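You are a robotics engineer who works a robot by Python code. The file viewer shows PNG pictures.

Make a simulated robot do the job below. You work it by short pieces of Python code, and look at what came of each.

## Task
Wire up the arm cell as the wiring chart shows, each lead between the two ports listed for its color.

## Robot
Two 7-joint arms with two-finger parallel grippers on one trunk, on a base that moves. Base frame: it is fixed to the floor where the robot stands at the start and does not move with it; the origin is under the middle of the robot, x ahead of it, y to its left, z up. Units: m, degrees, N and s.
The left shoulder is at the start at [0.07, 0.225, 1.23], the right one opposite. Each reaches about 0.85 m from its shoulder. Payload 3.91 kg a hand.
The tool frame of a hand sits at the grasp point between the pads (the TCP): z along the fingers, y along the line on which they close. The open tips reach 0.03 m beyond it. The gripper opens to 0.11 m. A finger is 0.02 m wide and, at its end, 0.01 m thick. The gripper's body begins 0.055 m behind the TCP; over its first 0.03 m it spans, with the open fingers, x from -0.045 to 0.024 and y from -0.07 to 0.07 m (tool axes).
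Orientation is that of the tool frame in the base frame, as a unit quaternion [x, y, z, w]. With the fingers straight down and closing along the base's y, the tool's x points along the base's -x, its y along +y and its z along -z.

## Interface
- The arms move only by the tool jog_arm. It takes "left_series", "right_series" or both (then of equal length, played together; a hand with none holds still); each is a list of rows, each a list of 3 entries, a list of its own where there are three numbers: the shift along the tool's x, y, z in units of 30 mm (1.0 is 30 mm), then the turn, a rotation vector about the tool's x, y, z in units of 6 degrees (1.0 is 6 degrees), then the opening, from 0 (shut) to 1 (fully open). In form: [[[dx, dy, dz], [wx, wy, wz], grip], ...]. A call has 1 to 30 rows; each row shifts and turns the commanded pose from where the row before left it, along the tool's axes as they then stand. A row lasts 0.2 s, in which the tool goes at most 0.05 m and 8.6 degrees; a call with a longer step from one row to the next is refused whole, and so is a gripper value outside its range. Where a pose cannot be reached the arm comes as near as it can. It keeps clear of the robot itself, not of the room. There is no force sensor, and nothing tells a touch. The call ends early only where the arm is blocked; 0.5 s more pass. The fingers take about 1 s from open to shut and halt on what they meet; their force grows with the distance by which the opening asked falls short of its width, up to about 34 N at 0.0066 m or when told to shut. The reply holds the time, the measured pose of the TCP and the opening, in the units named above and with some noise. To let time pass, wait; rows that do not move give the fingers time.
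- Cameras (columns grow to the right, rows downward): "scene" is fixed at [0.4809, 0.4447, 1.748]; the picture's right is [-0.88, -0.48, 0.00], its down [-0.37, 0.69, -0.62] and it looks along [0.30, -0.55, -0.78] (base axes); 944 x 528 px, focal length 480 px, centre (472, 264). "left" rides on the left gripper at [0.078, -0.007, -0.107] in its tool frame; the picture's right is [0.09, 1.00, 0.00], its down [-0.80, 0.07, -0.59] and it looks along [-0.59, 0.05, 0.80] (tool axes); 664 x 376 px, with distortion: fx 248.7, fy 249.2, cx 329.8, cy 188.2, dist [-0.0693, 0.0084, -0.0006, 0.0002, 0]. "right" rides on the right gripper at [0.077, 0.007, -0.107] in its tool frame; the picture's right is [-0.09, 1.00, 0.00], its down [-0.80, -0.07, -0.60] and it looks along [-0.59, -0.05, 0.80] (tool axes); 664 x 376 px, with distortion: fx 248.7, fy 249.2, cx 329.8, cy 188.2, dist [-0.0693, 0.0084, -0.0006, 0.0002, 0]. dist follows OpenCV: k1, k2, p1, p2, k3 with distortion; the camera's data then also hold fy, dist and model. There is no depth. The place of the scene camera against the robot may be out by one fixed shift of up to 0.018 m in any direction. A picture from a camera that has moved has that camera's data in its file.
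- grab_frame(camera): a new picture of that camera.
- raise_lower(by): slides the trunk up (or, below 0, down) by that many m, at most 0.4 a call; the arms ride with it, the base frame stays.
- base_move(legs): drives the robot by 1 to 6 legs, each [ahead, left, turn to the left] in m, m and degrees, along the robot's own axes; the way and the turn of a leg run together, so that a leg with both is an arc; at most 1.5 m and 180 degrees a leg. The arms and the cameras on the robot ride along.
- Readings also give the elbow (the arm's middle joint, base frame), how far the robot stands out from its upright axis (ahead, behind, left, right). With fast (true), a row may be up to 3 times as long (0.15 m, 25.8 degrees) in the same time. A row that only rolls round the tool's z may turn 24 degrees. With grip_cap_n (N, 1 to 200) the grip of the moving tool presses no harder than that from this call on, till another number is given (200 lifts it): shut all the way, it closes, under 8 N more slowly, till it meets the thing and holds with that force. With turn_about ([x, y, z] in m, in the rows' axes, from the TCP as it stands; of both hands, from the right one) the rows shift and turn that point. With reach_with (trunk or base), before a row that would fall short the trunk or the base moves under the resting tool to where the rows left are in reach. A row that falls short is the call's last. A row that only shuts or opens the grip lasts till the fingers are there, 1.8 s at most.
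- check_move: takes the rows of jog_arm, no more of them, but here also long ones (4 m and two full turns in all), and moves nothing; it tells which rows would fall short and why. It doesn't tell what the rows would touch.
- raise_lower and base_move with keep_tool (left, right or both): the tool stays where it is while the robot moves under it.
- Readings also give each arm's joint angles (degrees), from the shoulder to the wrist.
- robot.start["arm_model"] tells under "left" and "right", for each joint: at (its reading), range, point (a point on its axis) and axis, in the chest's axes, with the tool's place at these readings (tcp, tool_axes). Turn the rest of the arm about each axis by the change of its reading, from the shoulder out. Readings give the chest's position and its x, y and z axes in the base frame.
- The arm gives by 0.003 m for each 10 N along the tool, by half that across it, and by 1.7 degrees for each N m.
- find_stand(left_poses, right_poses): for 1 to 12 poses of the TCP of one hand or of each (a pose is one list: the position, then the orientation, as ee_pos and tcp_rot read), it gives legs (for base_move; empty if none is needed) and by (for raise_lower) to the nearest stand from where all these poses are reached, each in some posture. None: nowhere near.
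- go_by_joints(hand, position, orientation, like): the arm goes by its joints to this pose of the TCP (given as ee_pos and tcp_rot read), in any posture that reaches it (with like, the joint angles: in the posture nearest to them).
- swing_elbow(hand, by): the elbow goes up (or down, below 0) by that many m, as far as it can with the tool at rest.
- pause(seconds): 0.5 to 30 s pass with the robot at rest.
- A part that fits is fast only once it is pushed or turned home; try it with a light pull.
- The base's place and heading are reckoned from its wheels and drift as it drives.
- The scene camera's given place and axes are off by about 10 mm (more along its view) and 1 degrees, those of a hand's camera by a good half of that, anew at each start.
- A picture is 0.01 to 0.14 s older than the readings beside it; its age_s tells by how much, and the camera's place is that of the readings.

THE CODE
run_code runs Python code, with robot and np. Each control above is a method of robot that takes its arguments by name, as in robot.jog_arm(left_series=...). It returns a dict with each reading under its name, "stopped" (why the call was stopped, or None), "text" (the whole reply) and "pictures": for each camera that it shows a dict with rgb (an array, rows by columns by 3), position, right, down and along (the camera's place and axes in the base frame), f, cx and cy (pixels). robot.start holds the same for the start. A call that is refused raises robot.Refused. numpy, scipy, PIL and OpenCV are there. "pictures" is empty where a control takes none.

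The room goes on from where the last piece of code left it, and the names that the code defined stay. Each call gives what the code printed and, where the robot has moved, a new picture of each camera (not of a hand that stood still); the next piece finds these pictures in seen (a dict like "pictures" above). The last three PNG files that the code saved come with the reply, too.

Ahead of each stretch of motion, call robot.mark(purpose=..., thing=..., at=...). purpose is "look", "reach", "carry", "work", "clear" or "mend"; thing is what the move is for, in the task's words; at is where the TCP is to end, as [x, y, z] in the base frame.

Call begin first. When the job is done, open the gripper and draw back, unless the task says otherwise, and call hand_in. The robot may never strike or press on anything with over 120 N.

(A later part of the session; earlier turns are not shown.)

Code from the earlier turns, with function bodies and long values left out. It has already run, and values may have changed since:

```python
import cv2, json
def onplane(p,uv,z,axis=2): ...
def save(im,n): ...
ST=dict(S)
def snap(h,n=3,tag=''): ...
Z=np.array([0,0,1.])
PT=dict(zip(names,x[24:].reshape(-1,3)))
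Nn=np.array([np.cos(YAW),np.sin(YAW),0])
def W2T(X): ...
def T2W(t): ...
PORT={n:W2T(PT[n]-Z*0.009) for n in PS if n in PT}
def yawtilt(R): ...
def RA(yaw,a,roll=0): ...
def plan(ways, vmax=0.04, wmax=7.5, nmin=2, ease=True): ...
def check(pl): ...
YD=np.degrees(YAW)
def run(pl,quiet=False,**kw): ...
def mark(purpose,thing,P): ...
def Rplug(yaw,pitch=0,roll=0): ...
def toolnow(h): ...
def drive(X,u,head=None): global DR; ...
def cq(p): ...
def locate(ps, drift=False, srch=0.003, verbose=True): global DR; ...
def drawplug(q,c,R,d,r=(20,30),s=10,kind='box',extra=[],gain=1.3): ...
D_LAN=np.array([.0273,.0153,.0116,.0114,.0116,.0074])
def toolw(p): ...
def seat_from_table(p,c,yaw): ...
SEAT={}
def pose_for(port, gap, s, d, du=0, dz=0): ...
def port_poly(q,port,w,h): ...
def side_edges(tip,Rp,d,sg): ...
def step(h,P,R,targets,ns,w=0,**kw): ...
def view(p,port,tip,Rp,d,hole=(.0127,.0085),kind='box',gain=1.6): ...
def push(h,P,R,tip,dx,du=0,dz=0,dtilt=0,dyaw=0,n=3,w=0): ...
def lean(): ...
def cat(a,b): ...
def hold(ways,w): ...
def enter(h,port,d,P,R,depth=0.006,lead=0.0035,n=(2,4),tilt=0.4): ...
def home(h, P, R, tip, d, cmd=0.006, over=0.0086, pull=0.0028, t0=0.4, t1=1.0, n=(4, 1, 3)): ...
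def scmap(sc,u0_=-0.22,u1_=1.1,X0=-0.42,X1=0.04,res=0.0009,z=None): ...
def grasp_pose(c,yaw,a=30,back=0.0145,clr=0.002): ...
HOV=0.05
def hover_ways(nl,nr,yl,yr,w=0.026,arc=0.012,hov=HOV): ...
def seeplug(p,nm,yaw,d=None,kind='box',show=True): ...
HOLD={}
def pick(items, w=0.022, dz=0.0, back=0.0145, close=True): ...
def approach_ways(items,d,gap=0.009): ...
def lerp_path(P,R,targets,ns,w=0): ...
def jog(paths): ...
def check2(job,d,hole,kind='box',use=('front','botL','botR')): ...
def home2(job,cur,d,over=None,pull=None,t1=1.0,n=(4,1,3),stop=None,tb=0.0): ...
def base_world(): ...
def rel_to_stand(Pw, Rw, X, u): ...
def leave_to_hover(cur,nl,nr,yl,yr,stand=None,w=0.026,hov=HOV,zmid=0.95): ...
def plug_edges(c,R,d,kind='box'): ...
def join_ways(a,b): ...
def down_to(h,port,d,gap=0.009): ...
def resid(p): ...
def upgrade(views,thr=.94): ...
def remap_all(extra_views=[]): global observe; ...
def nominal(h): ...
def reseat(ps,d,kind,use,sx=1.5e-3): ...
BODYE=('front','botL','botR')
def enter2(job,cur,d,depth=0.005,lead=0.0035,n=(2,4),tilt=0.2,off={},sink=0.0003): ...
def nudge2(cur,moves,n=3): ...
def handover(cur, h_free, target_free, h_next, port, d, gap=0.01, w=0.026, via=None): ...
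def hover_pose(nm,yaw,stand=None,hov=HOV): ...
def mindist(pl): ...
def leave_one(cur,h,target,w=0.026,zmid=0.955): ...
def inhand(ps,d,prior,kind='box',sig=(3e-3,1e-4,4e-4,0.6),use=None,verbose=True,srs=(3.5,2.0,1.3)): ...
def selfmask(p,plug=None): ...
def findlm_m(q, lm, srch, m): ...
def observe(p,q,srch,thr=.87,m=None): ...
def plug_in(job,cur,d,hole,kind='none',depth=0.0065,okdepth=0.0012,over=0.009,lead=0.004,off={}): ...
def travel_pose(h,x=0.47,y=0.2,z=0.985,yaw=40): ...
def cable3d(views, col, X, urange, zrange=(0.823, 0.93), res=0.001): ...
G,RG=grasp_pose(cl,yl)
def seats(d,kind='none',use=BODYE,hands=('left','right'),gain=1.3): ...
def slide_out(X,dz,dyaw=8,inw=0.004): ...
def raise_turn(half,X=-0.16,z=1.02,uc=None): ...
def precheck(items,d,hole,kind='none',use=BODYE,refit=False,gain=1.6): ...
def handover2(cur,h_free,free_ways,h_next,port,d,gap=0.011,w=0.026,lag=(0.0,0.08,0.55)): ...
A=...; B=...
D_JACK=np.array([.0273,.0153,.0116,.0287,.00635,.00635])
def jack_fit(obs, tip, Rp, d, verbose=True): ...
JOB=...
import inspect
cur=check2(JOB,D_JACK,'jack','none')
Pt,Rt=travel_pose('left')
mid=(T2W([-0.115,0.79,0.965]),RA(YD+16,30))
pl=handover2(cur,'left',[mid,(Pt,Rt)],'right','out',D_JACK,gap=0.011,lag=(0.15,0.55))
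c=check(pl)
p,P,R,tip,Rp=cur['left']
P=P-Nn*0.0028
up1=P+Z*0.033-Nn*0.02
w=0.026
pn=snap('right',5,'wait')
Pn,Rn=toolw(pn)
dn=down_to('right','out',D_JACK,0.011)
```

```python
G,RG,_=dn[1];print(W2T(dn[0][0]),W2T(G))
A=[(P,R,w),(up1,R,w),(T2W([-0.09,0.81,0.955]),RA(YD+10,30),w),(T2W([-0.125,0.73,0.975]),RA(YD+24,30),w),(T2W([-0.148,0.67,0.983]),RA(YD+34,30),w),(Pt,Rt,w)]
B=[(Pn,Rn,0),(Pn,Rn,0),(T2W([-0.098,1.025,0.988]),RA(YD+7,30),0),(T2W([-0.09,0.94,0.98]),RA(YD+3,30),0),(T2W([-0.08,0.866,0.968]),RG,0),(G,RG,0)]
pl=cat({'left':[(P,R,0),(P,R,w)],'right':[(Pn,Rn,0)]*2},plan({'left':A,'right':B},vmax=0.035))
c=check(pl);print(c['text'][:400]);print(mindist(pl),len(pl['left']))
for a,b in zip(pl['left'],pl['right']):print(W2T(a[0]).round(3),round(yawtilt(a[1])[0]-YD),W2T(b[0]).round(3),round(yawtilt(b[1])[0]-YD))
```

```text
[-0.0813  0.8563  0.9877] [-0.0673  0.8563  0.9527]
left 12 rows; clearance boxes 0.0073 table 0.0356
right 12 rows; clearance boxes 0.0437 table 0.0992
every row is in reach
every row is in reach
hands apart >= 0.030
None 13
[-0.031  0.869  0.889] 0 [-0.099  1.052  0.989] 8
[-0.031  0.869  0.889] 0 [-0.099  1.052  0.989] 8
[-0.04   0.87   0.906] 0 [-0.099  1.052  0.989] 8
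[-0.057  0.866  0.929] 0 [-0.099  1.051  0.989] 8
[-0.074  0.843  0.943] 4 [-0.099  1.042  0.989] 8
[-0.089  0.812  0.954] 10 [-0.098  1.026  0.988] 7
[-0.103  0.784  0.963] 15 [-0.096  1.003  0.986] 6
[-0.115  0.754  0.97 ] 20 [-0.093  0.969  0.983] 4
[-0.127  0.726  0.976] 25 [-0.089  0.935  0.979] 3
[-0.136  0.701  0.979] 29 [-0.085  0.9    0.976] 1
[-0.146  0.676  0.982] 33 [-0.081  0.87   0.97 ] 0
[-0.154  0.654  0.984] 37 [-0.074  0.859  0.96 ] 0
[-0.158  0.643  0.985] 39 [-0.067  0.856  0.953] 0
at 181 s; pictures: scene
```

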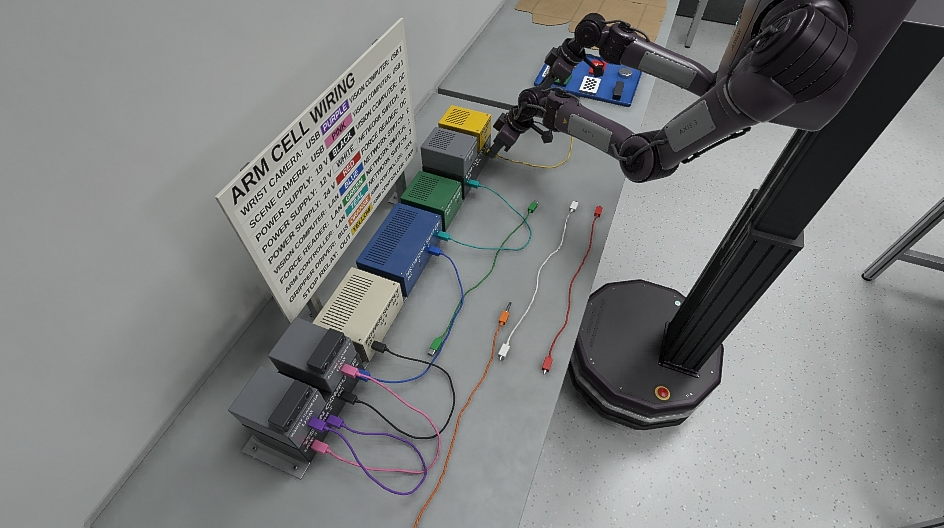

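```python
mark('carry','yellow plug to the stop relay out port',G)
r=run(pl)
JOB={'right':'out'};cur=precheck(JOB,D_JACK,'jack',kind='none')
p,P,R,tip,Rp=cur['right'];o=snap('left',6,'side');locate([o])
sh=jack_fit([cq(p),cq(o)],tip,Rp,D_JACK)
```

```text
left T [-0.1597  0.6394  0.9851] err mm [-2.1 -3.6  0.1] ypr [46.79 29.91 -0.27] w 0.0256 q [15.5, 33.4, -54.2, 108.2, 51.5, -92.3, 42.6]
right T [-0.0694  0.8515  0.9548] err mm [-2.1 -4.8  2.1] ypr [ 7.64 30.08  0.11] w 0.0149 q [15.1, -2.5, -38.7, 82.2, 31.5, -68.6, 7.3]
loc right 22 rms px 0.14 nudge mm [ 0.7 -1.2  0.4] deg [-0.02  0.02 -0.04] DR 
seat mm [ 13.02  -0.   -27.42] pitch 0.26 [('front', -0.19), ('botL', 0.25), ('botR', 0.4)]
right out tip-port mm [-12.49  -3.95   2.55] yaw,tilt,roll [0.43 0.06 0.1 ] seat change [-1.   -0.   -0.03  0.19]
lean 3.4
loc left 20 rms px 0.12 nudge mm [-0.2 -0.5  0.2] deg [-0.04 -0.01  0.  ] DR 
jack shift mm [-0.23 -0.06 -0.63] [('right', 1, np.float64(1.22), 1.11), ('right', -1, np.float64(-0.71), -0.75), ('right', 0, np.float64(-0.91), -0.04)]
at 184 s; pictures: scene, right, left, pre.png, b.png
```

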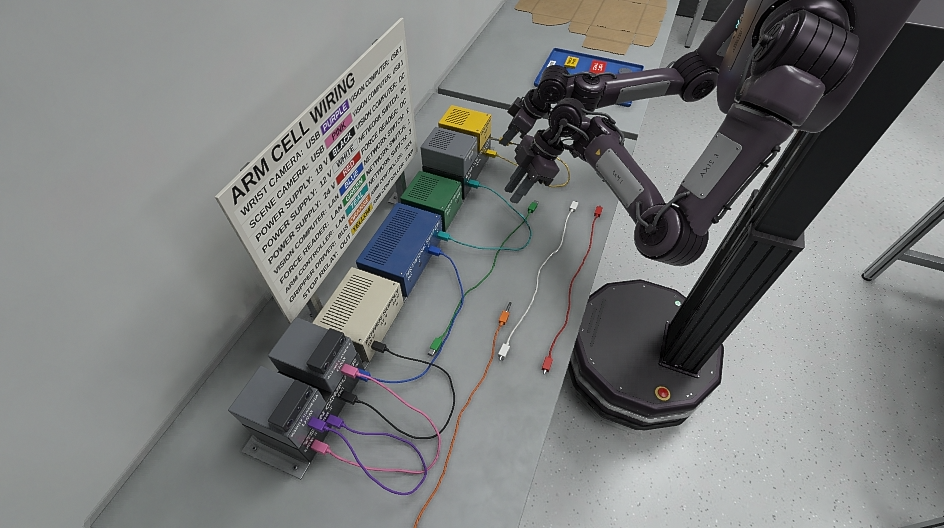

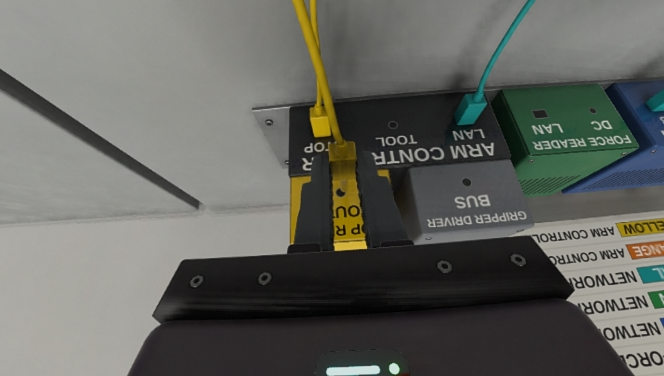

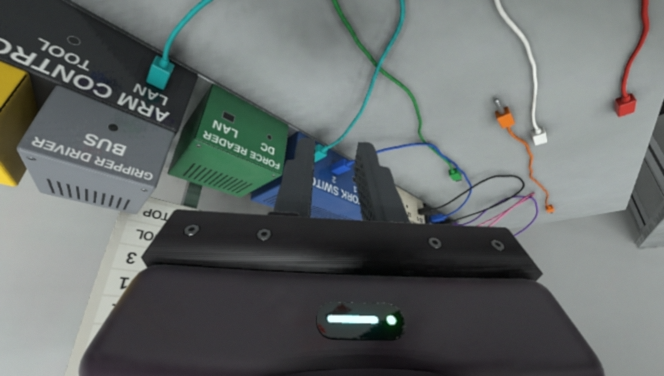

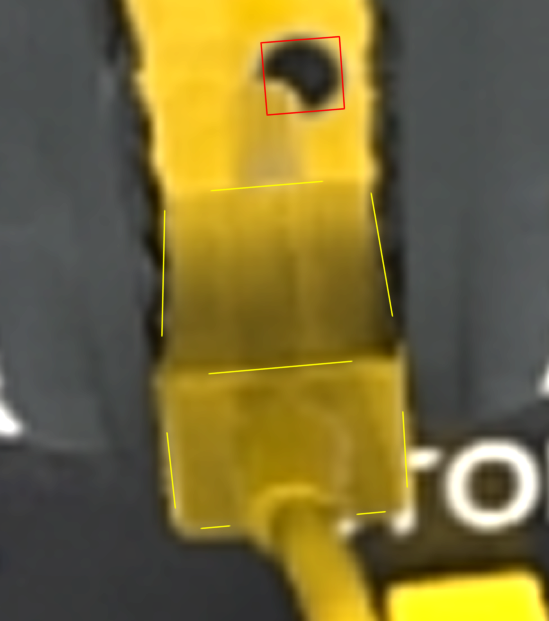

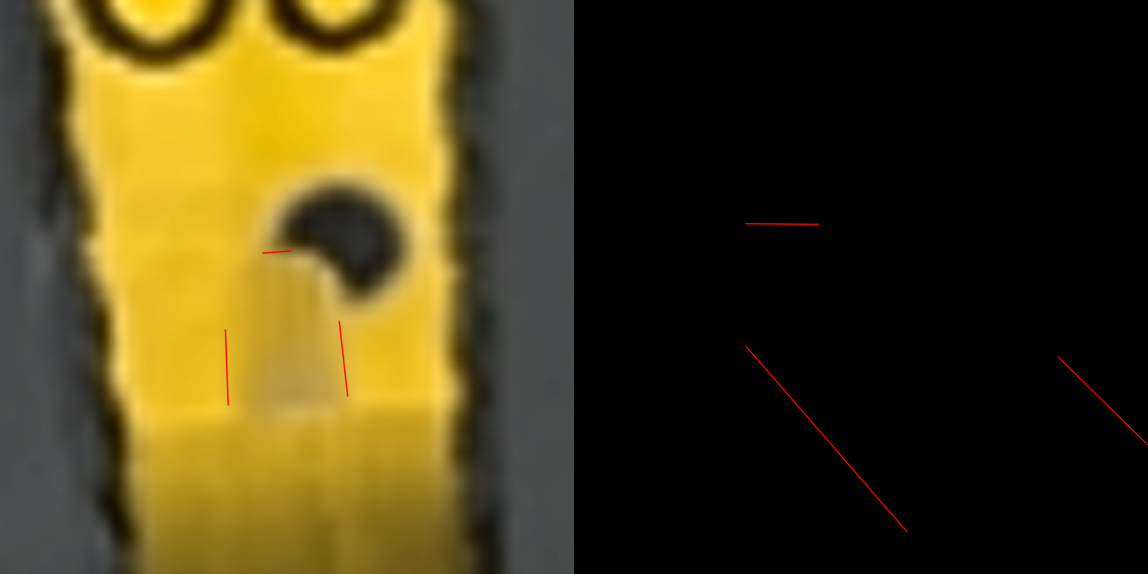

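```python
r=enter2(JOB,cur,D_JACK,depth=0.009,tilt=0.5,sink=0.0006,lead=0.004,n=(3,4),off={'right':(-0.0003,0.0005)});cur=check2(JOB,D_JACK,'jack','none')
if (W2T(cur['right'][3])-PORT['out'])[0]>0.006:
    r=home2(JOB,cur,D_JACK,over=0.009,t1=1.2,tb=0.1,n=(7,1,3));cur=check2(JOB,D_JACK,'jack','none')
```

```text
right out tip-port mm [ 7.86 -0.43  0.19] cmd 9.0 yaw,tilt,roll [-0.14  0.3   0.32] seat change mm [-0.74  0.16] pitch 2.5 lm 19
lean 3.0 t 185.7
right out tip-port mm [28.79 -0.55  0.26] cmd 25.9 yaw,tilt,roll [0.06 0.06 0.41] seat change mm [-0.92  0.11] pitch 1.4 lm 18
lean 5.2 t 188.2
at 188 s; pictures: scene, right, a.png
```

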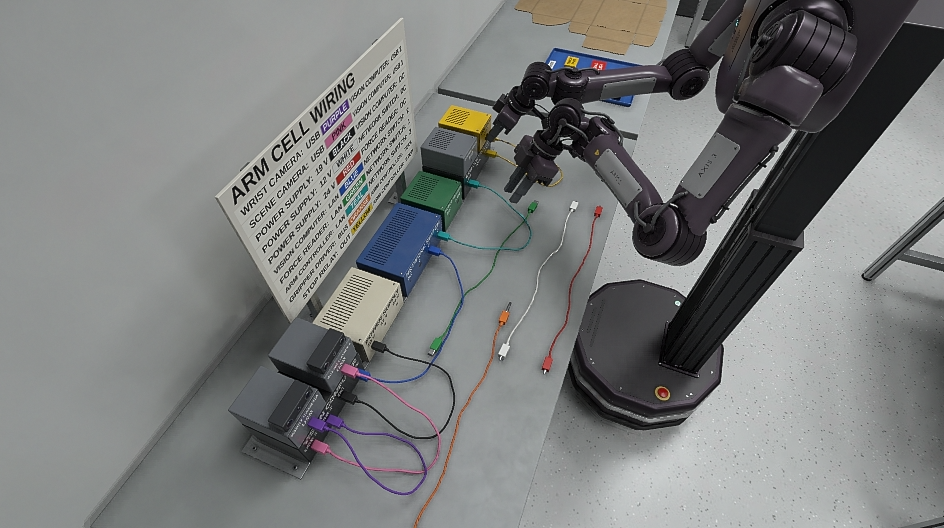

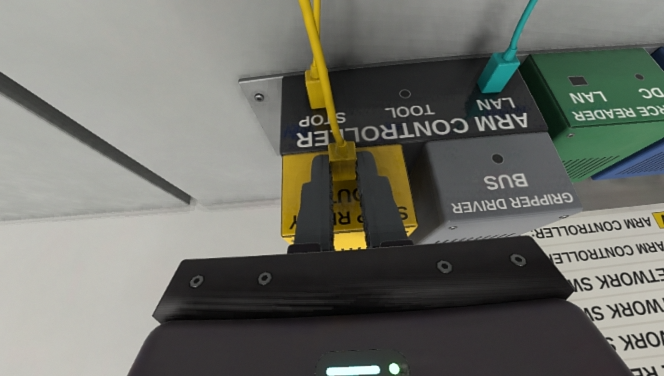

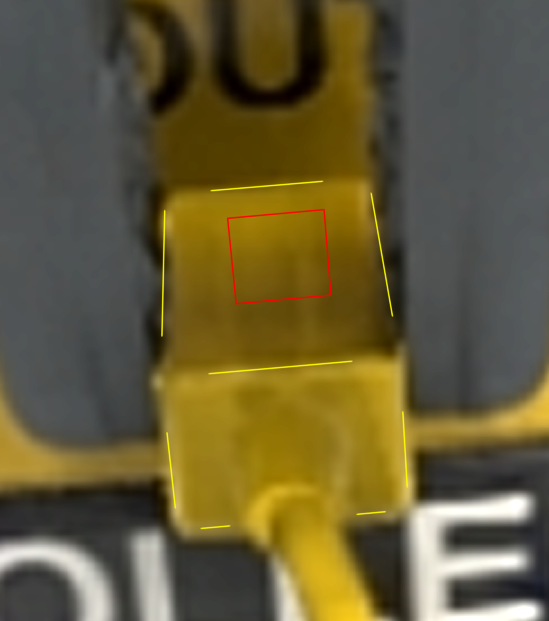

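```python
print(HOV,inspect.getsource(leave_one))
stand=(-0.61,0.525);yl,yr=YD+82,YD-97
pl=leave_to_hover(cur,'greenL','greenR',yl,yr,stand=stand,hov=0.13,zmid=0.995)
c=check(pl);print(c['text'][:400]);mindist(pl)
for a,b in zip(pl['left'],pl['right']):print(W2T(a[0]).round(3),round(yawtilt(a[1])[0]-YD),W2T(b[0]).round(3),round(yawtilt(b[1])[0]-YD))
```

```text
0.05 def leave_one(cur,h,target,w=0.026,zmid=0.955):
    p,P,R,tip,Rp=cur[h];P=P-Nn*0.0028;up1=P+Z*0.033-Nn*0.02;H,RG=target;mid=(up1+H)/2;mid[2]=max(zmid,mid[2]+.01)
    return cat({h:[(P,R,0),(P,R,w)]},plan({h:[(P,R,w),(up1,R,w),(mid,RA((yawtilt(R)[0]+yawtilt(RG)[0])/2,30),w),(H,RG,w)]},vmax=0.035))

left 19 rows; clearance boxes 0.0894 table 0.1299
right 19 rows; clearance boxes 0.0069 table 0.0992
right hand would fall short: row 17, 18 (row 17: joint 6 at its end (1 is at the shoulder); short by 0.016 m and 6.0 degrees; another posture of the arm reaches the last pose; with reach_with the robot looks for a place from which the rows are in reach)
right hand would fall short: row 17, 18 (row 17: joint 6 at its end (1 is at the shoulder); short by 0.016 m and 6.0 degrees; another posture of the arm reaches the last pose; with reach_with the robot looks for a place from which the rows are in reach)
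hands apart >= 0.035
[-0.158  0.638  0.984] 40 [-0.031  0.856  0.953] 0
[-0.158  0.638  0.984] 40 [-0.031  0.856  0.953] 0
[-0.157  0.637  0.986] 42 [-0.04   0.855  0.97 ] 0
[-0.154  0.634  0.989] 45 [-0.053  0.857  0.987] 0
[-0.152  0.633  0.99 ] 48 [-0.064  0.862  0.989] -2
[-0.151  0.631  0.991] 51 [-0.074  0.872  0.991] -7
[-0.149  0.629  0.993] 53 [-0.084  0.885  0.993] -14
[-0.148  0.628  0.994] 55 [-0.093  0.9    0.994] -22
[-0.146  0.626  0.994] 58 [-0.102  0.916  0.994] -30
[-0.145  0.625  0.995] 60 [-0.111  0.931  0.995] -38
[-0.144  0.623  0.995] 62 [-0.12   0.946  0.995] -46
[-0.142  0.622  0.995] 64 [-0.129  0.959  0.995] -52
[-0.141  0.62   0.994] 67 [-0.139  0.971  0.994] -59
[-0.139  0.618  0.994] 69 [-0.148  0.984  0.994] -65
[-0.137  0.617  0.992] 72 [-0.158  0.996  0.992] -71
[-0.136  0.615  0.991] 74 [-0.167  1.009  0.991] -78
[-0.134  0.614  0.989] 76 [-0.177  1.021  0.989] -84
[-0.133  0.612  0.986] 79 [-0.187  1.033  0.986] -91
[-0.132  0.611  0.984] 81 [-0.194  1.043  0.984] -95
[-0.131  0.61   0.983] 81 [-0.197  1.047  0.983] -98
at 188 s; pictures: scene
```

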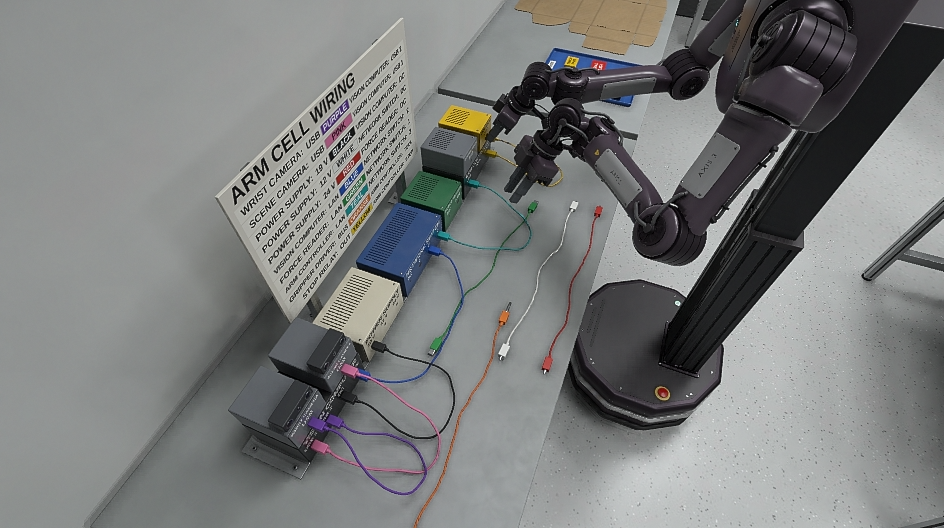

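```python
def dry(stand,items,start=None,hov=HOV):
    ways={}
    for h,(nm,yaw) in items.items():
        P,R=toolnow(h);w=0.026;G,RG=grasp_pose(PT[nm],yaw);G,RG=rel_to_stand(G,RG,*stand);Pt,Rt=travel_pose(h);H=G+Z*hov
        ways[h]=[(P,R,w),(Pt,Rt,w),((Pt+H)/2+Z*.012,RA((yawtilt(Rt)[0]+yawtilt(RG)[0])/2,30),w),(H,RG,w),(G,RG,w)]
    pl=plan(ways,vmax=0.045,wmax=8.2,ease=False);c=check(pl);print(stand,c['text'][:300]);return pl
for st in [(-0.61,0.525),(-0.61,0.55),(-0.625,0.51),(-0.625,0.54)]:
    dry(st,{'left':('greenL',yl),'right':('greenR',yr)})
```

```text
left 19 rows; clearance boxes 0.0630 table -0.0001
right 19 rows; clearance boxes 0.0038 table -0.0001
every row is in reach
(-0.61, 0.525) every row is in reach
left 19 rows; clearance boxes 0.0628 table -0.0001
right 19 rows; clearance boxes 0.0038 table -0.0001
every row is in reach
(-0.61, 0.55) every row is in reach
left 19 rows; clearance boxes 0.0490 table -0.0001
right 19 rows; clearance boxes 0.0038 table -0.0001
every row is in reach
(-0.625, 0.51) every row is in reach
left 20 rows; clearance boxes 0.0488 table -0.0001
right 20 rows; clearance boxes 0.0038 table -0.0001
every row is in reach
(-0.625, 0.54) every row is in reach
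at 188 s; pictures: scene
```

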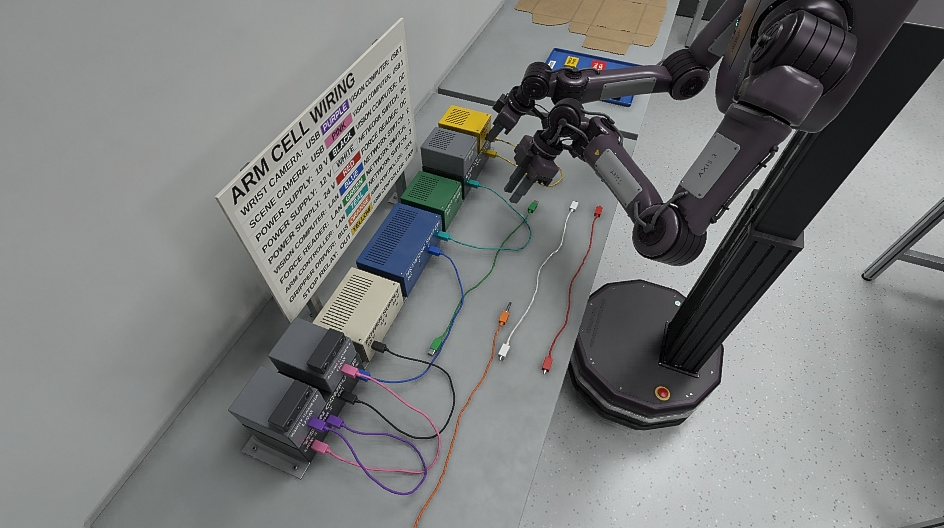

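```python
tp=travel_pose('right',yaw=45)
pl=leave_one(cur,'right',tp,zmid=0.995);c=check(pl);print(c['text'][:200])
assert 'every row' in c['text']
mark('clear','yellow plug',tp[0]);r=run(pl)
mark('reach','green lead',grasp_pose(PT['greenR'],yr)[0]);r=drive(-0.615,0.535)
Lp,Rp_=snap('left',6,'trav'),snap('right',6,'trav');locate([Lp,Rp_],drift=True,srch=0.02)
```

```text
right 11 rows; clearance boxes 0.0067 table 0.0992
every row is in reach
every row is in reach
right T [-0.1633  1.0439  0.9856] err mm [-2.3  0.9  0.6] ypr [-38.55  30.31  -0.16] w 0.026 q [26.6, 35.0, -68.6, 104.7, 68.2, -99.4, 40.9]
base None [0.3294, -0.2729, 5.9] [-0.6144  0.5379  0.    ]
loc left 12 rms px 0.05 nudge mm [ 0.2 -0.3 -0.3] deg [-0.05 -0.01 -0.01] DR [-0.0127  0.0028  0.0282]
loc right 16 rms px 0.09 nudge mm [-0.3  0.3  0. ] deg [ 0.03 -0.02  0.03] DR [-0.0127  0.0028  0.0282]
at 194 s; pictures: scene, right, left
```

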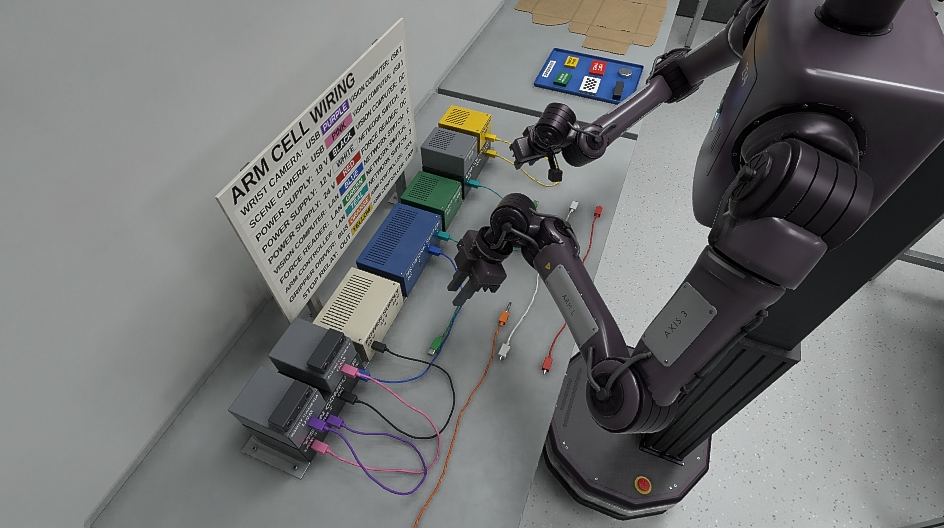

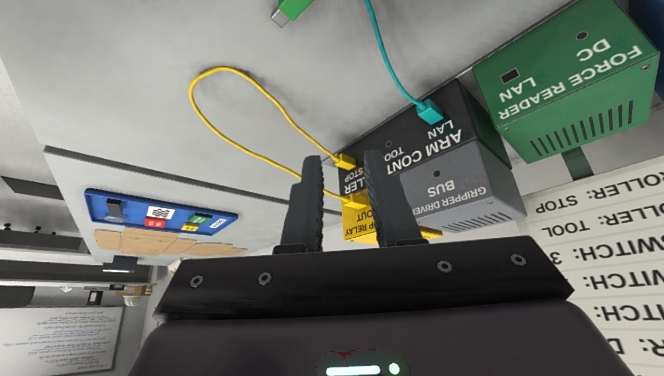

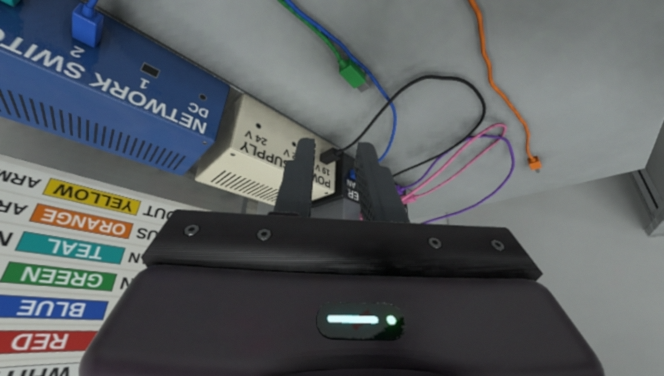

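```python
TIPLEN=0.011
pl=plan(hover_ways('greenL','greenR',yl,yr,w=0.024,arc=0.012),vmax=0.035);c=check(pl);print(c['text'][:200]);assert 'every row' in c['text']
mark('reach','green lead plugs',grasp_pose(PT['greenL'],yl)[0]);r=run(pl)
Lh,Rh=snap('left',6,'hov'),snap('right',6,'hov');locate([Lh,Rh])
cl,yl,A=seeplug(Lh,'greenL',yl,D_LAN);cr,yr,B=seeplug(Rh,'greenR',yr,D_LAN);save(np.hstack([A,B]),'a.png')
```

```text
left 9 rows; clearance boxes 0.0616 table 0.0499
right 9 rows; clearance boxes 0.1011 table 0.0499
every row is in reach
every row is in reach
left T [-0.1136  0.2941  0.9023] err mm [ 0.4  2.1 -1.1] ypr [89.06 30.14  0.13] w 0.0237 q [24.1, 18.1, -51.9, 72.9, 57.8, -96.1, 65.7]
right T [-0.1773  0.7304  0.9039] err mm [-1.4  1.   0.5] ypr [-89.89  29.71   0.17] w 0.0246 q [27.6, 21.2, -67.7, 79.3, 62.6, -113.1, 87.9]
loc left 8 rms px 0.13 nudge mm [ 0.1 -0.2 -0.2] deg [-0.07 -0.05  0.03] DR 
loc right 7 rms px 0.06 nudge mm [ 0.6  0.2 -0. ] deg [ 0.05 -0.05  0.02] DR 
greenL sil [-0.1115  0.2783  0.8269] 85.2 0.73 edges [-0.1116  0.2782  0.8269] 85.9 rms 0.37 11
greenR sil [-0.1781  0.7441  0.8269] -97.9 0.41 edges [-0.1781  0.7443  0.8269] -97.2 rms 0.22 11
at 196 s; pictures: scene, right, left, a.png
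```

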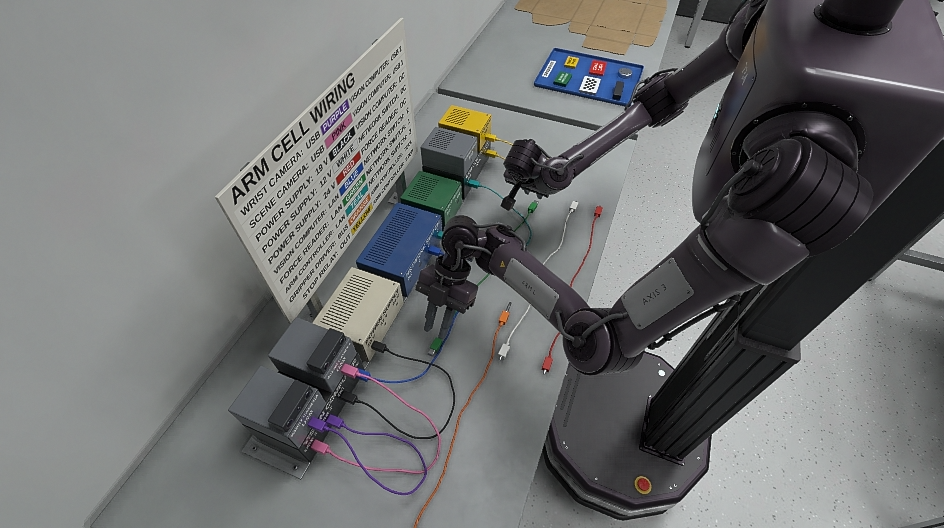

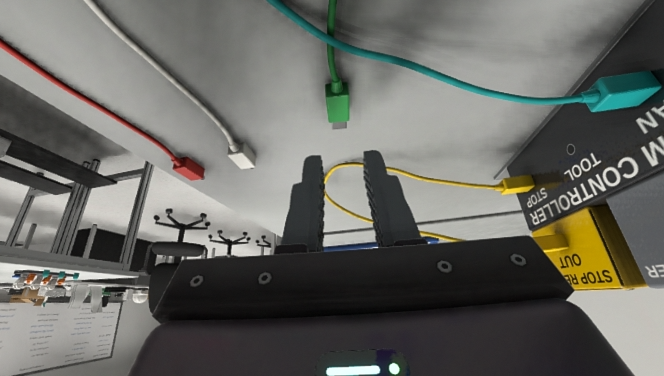

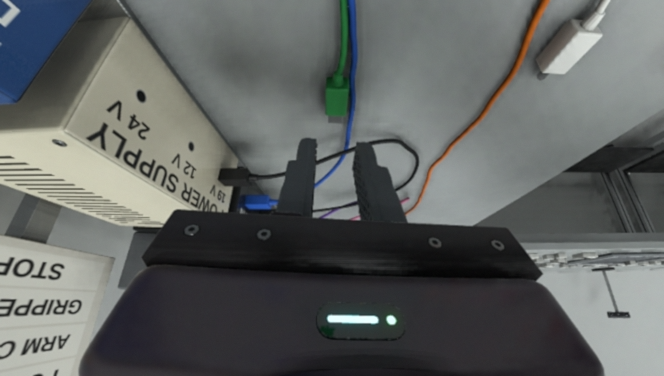

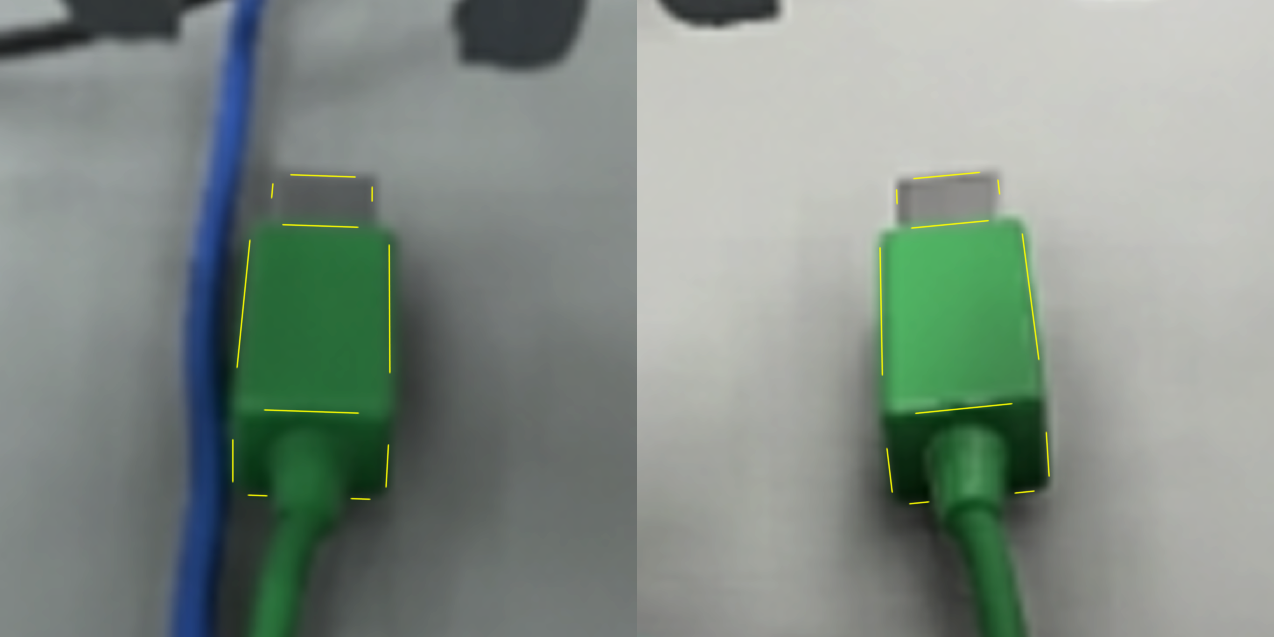

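```python
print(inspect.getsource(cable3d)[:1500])
q=cq(Lh)
for uv in [(353,20),(353,60),(353,90),(352,110),(349,135)]:
    print('blue on table',uv,W2T(onplane(q,np.array(uv,float),0.823)).round(4))
q=cq(Rh)
for uv in [(300,25),(332,43),(370,56),(400,63),(440,78)]:
    print('teal on table',uv,W2T(onplane(q,np.array(uv,float),0.827)).round(4))
print(W2T(cl),W2T(cr),yl-YD,yr-YD)
```

```text
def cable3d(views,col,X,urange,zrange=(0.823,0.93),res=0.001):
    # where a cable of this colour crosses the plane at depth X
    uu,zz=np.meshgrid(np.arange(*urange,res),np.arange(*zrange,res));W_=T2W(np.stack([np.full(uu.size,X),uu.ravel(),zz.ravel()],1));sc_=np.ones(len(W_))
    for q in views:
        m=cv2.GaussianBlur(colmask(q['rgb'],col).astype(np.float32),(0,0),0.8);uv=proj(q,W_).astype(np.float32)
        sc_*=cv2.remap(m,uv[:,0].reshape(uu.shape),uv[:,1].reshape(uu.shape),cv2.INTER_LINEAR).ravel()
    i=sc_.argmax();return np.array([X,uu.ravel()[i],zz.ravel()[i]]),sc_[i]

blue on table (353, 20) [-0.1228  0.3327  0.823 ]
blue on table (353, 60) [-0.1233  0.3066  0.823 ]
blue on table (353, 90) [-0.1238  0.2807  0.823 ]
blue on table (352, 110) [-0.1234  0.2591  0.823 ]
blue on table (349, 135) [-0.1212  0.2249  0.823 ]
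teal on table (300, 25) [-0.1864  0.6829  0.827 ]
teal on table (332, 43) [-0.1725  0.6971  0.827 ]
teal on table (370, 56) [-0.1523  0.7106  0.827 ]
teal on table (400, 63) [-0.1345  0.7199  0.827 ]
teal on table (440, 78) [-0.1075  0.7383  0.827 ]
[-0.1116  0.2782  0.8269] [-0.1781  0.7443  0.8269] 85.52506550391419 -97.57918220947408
at 196 s; pictures: none, as the robot has not moved
```

```python
P,R=toolw(Lh);G,RG=grasp_pose(cl,yl);side=np.array([np.sin(np.radians(yl)),-np.cos(np.radians(yl)),0]);print(side@Nn)
w=0.019;G2=G+side*0.0155
Lw=[(P,R,ST['left_width']),(G+Z*0.034,RG,w),(G+Z*0.019,RG,w),(G+Z*0.009,RG,w),(G+Z*0.0052,RG,w),(G+Z*0.0052,RG,w),
    (G+Z*0.0052+side*0.006,RG,w),(G+Z*0.0052+side*0.013,RG,w),(G2+Z*0.005+side*0.001,RG,w),(G2+Z*0.0022,RG,w),(G2+Z*0.0003-side*0.0005,RG,w)]
P,R=toolw(Rh);Gr,RGr=grasp_pose(cr,yr);w=0.022
Rw=[(P,R,ST['right_width'])]+[(Gr+Z*z,RGr,w) for z in (0.046,0.040,0.033,0.026,0.019,0.013,0.008,0.004,0.0015,0.0003)]
pl={'left':Lw,'right':Rw};c=check(pl);print(c['text'][:100]);assert 'every row' in c['text']
mark('reach','green lead plugs',G2);r=run(pl)
L2,R2=snap('left',6,'down'),snap('right',6,'down');locate([L2,R2])
PT['greenL']=cl+side*0.014
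cl2,yl2,A=seeplug(L2,'greenL',yl,D_LAN);cr2,yr2,B=seeplug(R2,'greenR',yr,D_LAN);save(np.hstack([A,B]),'a.png')
```

```text
0.9969515622723646
left 10 rows; clearance boxes 0.0286 table 0.0002
right 10 rows; clearance boxes 0.0990 table 0.0002
every row is in reach
every row is in reach
left T [-0.0987  0.2927  0.8549] err mm [-0.9 -1.1  1.2] ypr [92.77 30.03 -0.16] w 0.0187 q [23.5, 8.0, -41.5, 57.5, 52.1, -83.7, 68.4]
right T [-0.1765  0.7324  0.854 ] err mm [-0.3  2.4  0.3] ypr [-90.47  30.2   -0.1 ] w 0.0218 q [21.9, 13.1, -59.3, 67.3, 62.2, -101.3, 84.4]
loc left 4 rms px 0.14 nudge mm [ 1.  -0.1 -0.1] deg [-0.04 -0.06 -0.07] DR 
loc right 4 rms px 0.10 nudge mm [ 0.5  0.9 -0.4] deg [ 0.06 -0.    0.05] DR 
greenL sil [-0.0967  0.2796  0.8269] 81.8 1.05 edges [-0.096   0.2796  0.8269] 78.9 rms 0.12 7
greenR sil [-0.178   0.7449  0.8269] -98.2 0.27 edges [-0.1778  0.745   0.8269] -98.0 rms 0.28 11
at 199 s; pictures: scene, right, left, a.png
```

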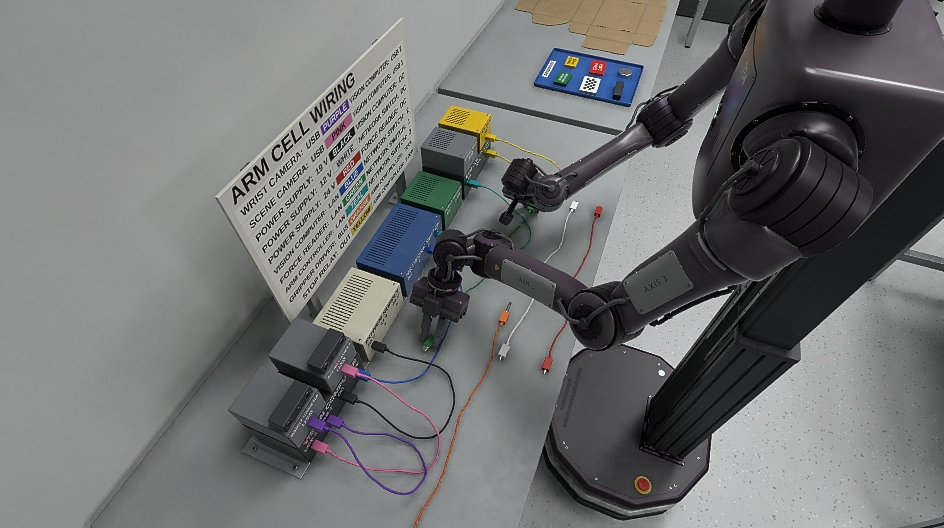

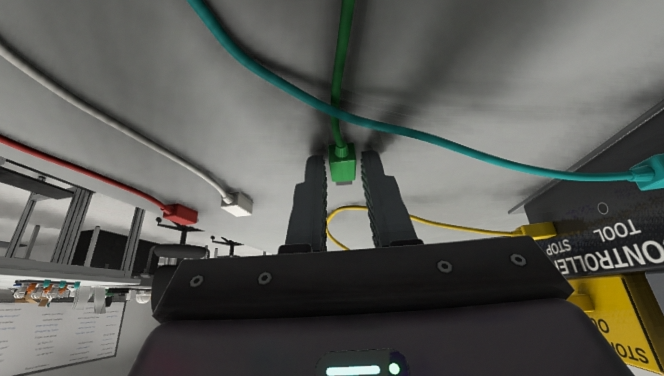

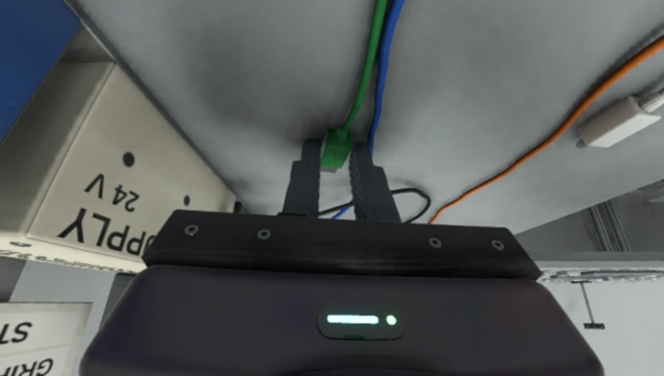

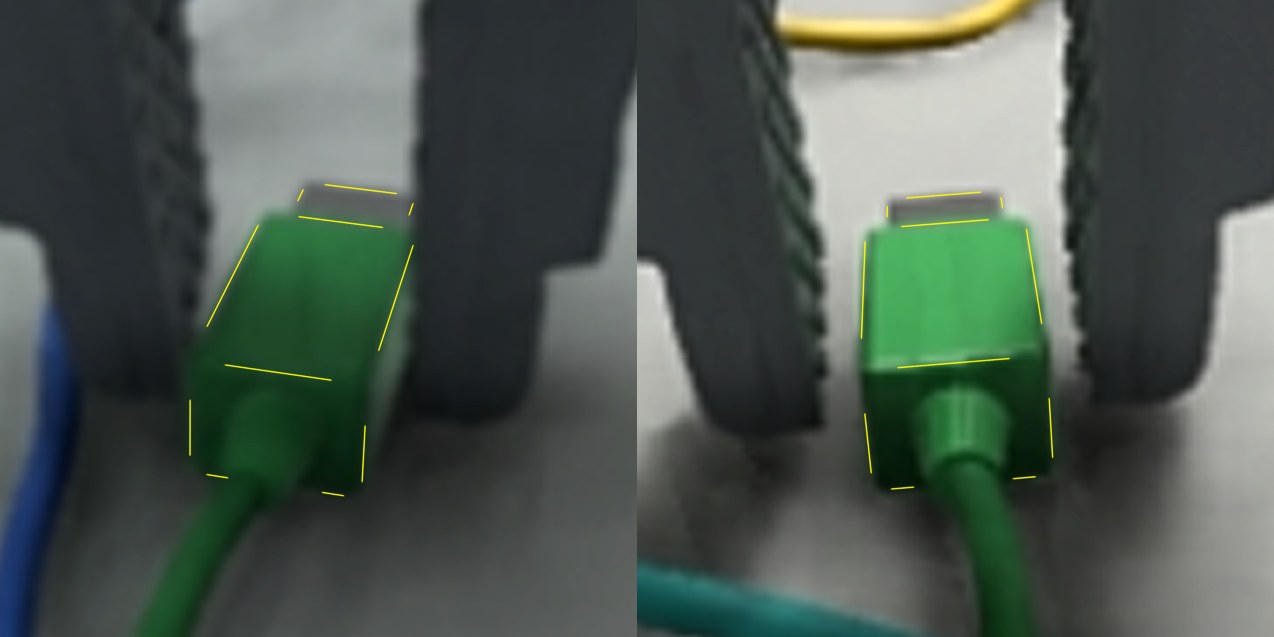

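```python
HOLD['left']=(cl2,yl);HOLD['right']=(cr2,yr)
Pl,Rl=toolnow('left');Pr,Rr=toolnow('right');Pl2=Pl-Z*0.0007
r=run({'left':[(Pl,Rl,0.019),(Pl2,Rl,0.019),(Pl2,Rl,0)],'right':[(Pr,Rr,0.022),(Pr,Rr,0.022),(Pr,Rr,0)]})
Lg,Rg=seats(D_LAN,'box')
```

```text
left T [-0.0972  0.2937  0.8542] err mm [ 1.5  1.  -0. ] ypr [92.73 30.   -0.07] w 0.0151 q [23.6, 7.7, -41.3, 57.0, 51.9, -83.5, 68.5]
right T [-0.1765  0.7324  0.8535] err mm [ 0.  -0.  -0.5] ypr [-90.4   30.24  -0.19] w 0.0148 q [21.8, 13.0, -59.1, 67.2, 62.1, -101.2, 84.4]
loc left 4 rms px 0.14 nudge mm [ 0.2  0.2 -0.4] deg [-0.03 -0.04 -0.03] DR 
loc right 4 rms px 0.12 nudge mm [ 0.4  0.8 -0.4] deg [ 0.06 -0.01  0.04] DR 
left from table [ 13.94   0.28 -26.83] 0.03
seat mm [ 14.25   0.   -26.86] pitch -0.03 [('front', 0.06), ('botL', 0.14), ('botR', -0.51)]
right from table [ 13.48  -0.09 -26.18] -0.17
seat mm [ 13.92  -0.   -25.23] pitch -0.07 [('front', -0.14), ('botL', 0.5), ('botR', -0.12)]
at 200 s; pictures: scene, right, left, a.png
```

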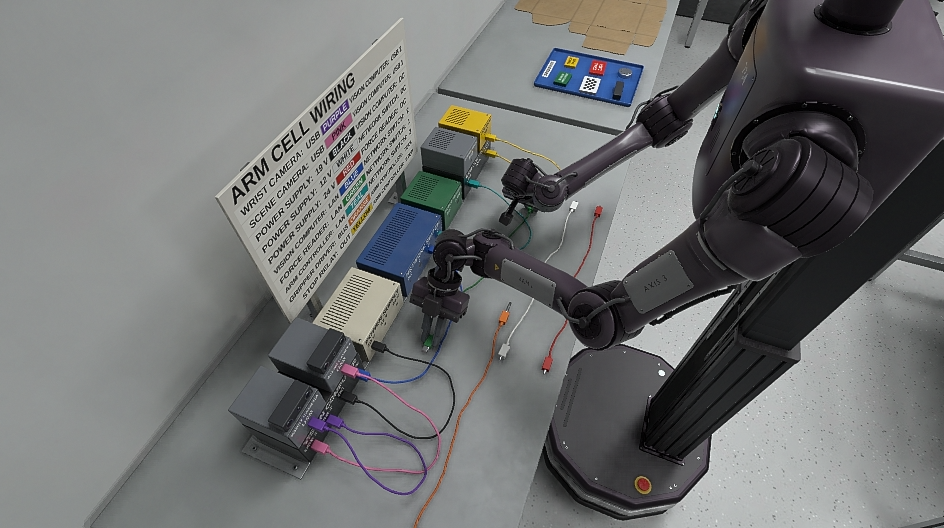

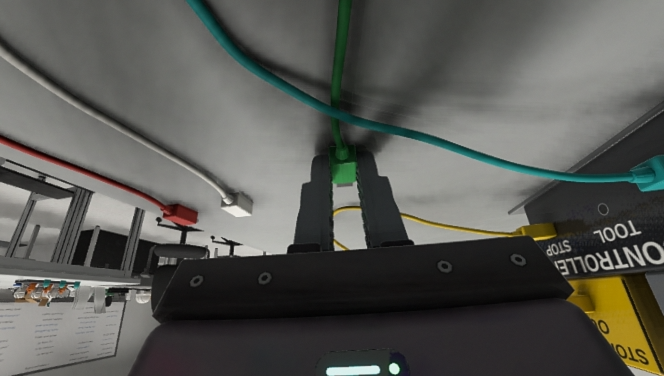

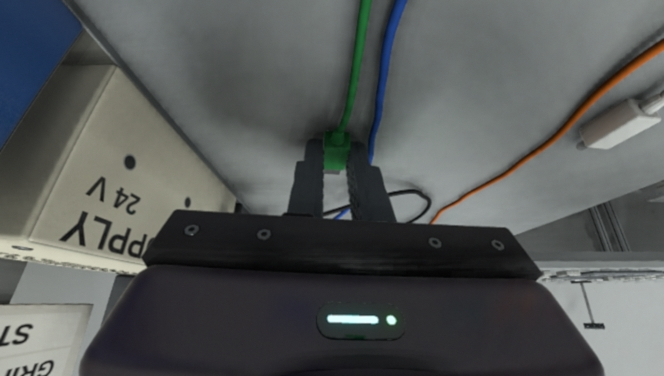

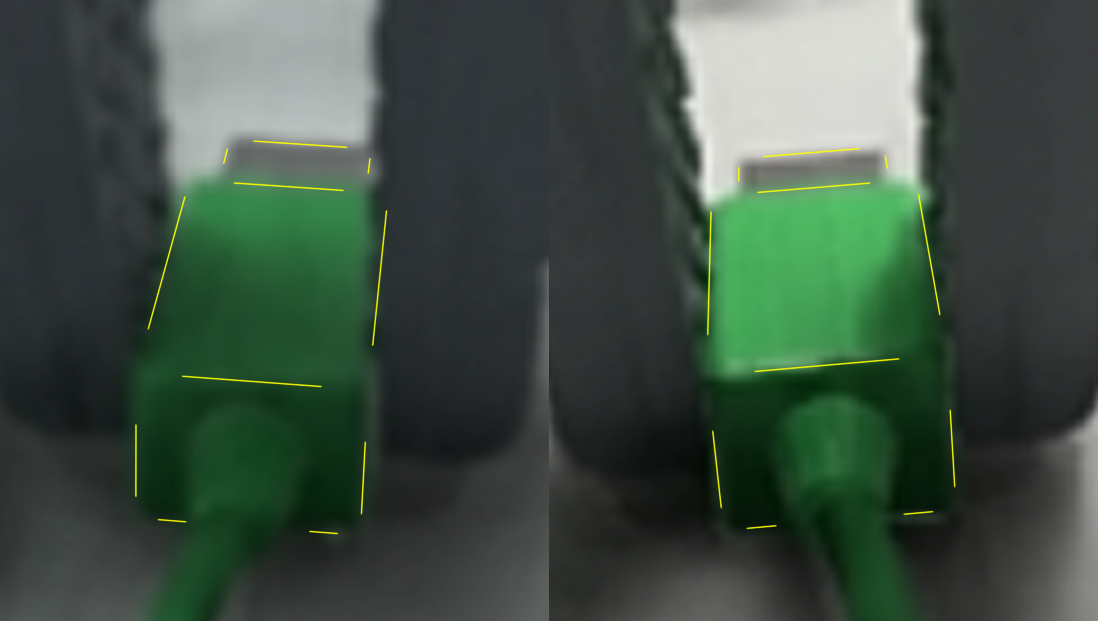

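```python
print(BODYE)
T=[]
for p in (R2,Rg):
    T.append(drawplug(cq(p),cr2,Rplug(yr),D_LAN,(24,30),11,kind='box',gain=2.0))
save(np.hstack(T),'a.png')
s0=seat_from_table(Rg,cr2,yr)
for kind,use in (('box',BODYE),('none',BODYE),('box',None)):
    try:
        kw={} if use is None else {'use':use}
        inhand([Rg],D_LAN,s0,kind=kind,sig=(1e-3,1e-4,5e-4,0.3),**kw)
    except Exception as e:print(e)
```

```text
('front', 'botL', 'botR')
seat mm [ 13.92  -0.   -25.23] pitch -0.07 [('front', -0.14), ('botL', 0.5), ('botR', -0.12)]
seat mm [ 13.92   0.   -25.23] pitch -0.07 [('front', -0.14), ('botL', 0.5), ('botR', -0.11)]
seat mm [ 14.39   0.02 -25.61] pitch -0.20 [('front', -0.4), ('rear', -0.11), ('botL', 0.42), ('botR', -0.2), ('tip', 0.07), ('tipL', -0.05), ('tipR', 0.32)]
at 200 s; pictures: a.png
```

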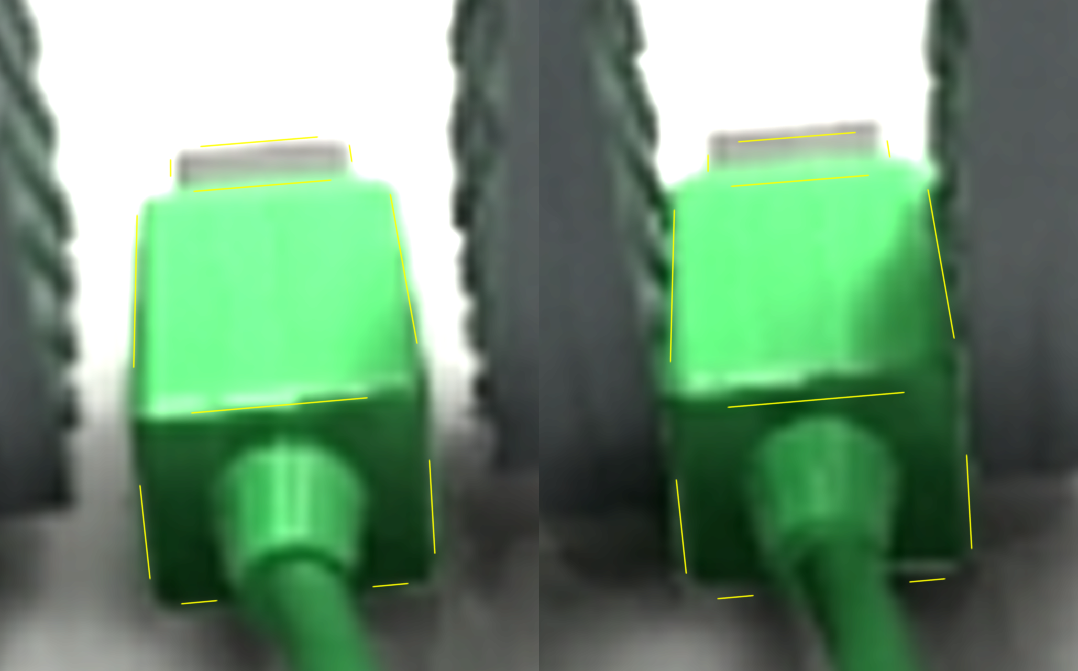

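```python
def rawc(p,x0,y0,x1,y1,k=6,g=1.4):
    a=p['rgb'][y0:y1,x0:x1].astype(float)*g
    a=cv2.resize(np.clip(a,0,255).astype(np.uint8),None,fx=k,fy=k,interpolation=cv2.INTER_CUBIC)[::-1,::-1].copy()
    for y in range(0,a.shape[0],10*k):a[y,::4]=(255,0,0)
    return a
save(np.hstack([rawc(R2,300,100,390,200),rawc(Rg,300,100,390,200)]),'a.png')
save(np.hstack([rawc(L2,292,100,382,200,g=1.8),rawc(Lg,292,100,382,200,g=1.8)]),'b.png')
for a,b in((R2,Rg),(L2,Lg)):
    print((W2T(cq(b)['position'])-W2T(cq(a)['position']))*1e3, (b['position']-a['position'])*1e3)
    for nm,(x0,y0,x1,y1) in {'l':(100,20,290,230),'r':(420,100,660,230)}.items():
        g=lambda p:cv2.cvtColor(p['rgb'],cv2.COLOR_RGB2GRAY)[y0:y1,x0:x1].astype(np.float32)
        print(nm,cv2.phaseCorrelate(g(a),g(b),cv2.createHanningWindow((x1-x0,y1-y0),cv2.CV_32F)))
```

```text
[-0.1268  0.0627 -0.4612] [ 0.1  0.  -0.4]
l ((-0.03257180171607388, 0.5037447156765751), 0.899757018243825)
r ((0.1775401843445934, 1.4926574660167375), 0.9517254657509886)
[ 0.6839  0.5527 -0.9149] [ 1.9 -0.1  0.2]
l ((1.2096024458549266, 2.521722230942345), 0.7187428879149166)
r ((0.5515637491894836, 1.8727436167912828), 0.8304608947848097)
at 200 s; pictures: a.png, b.png
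```

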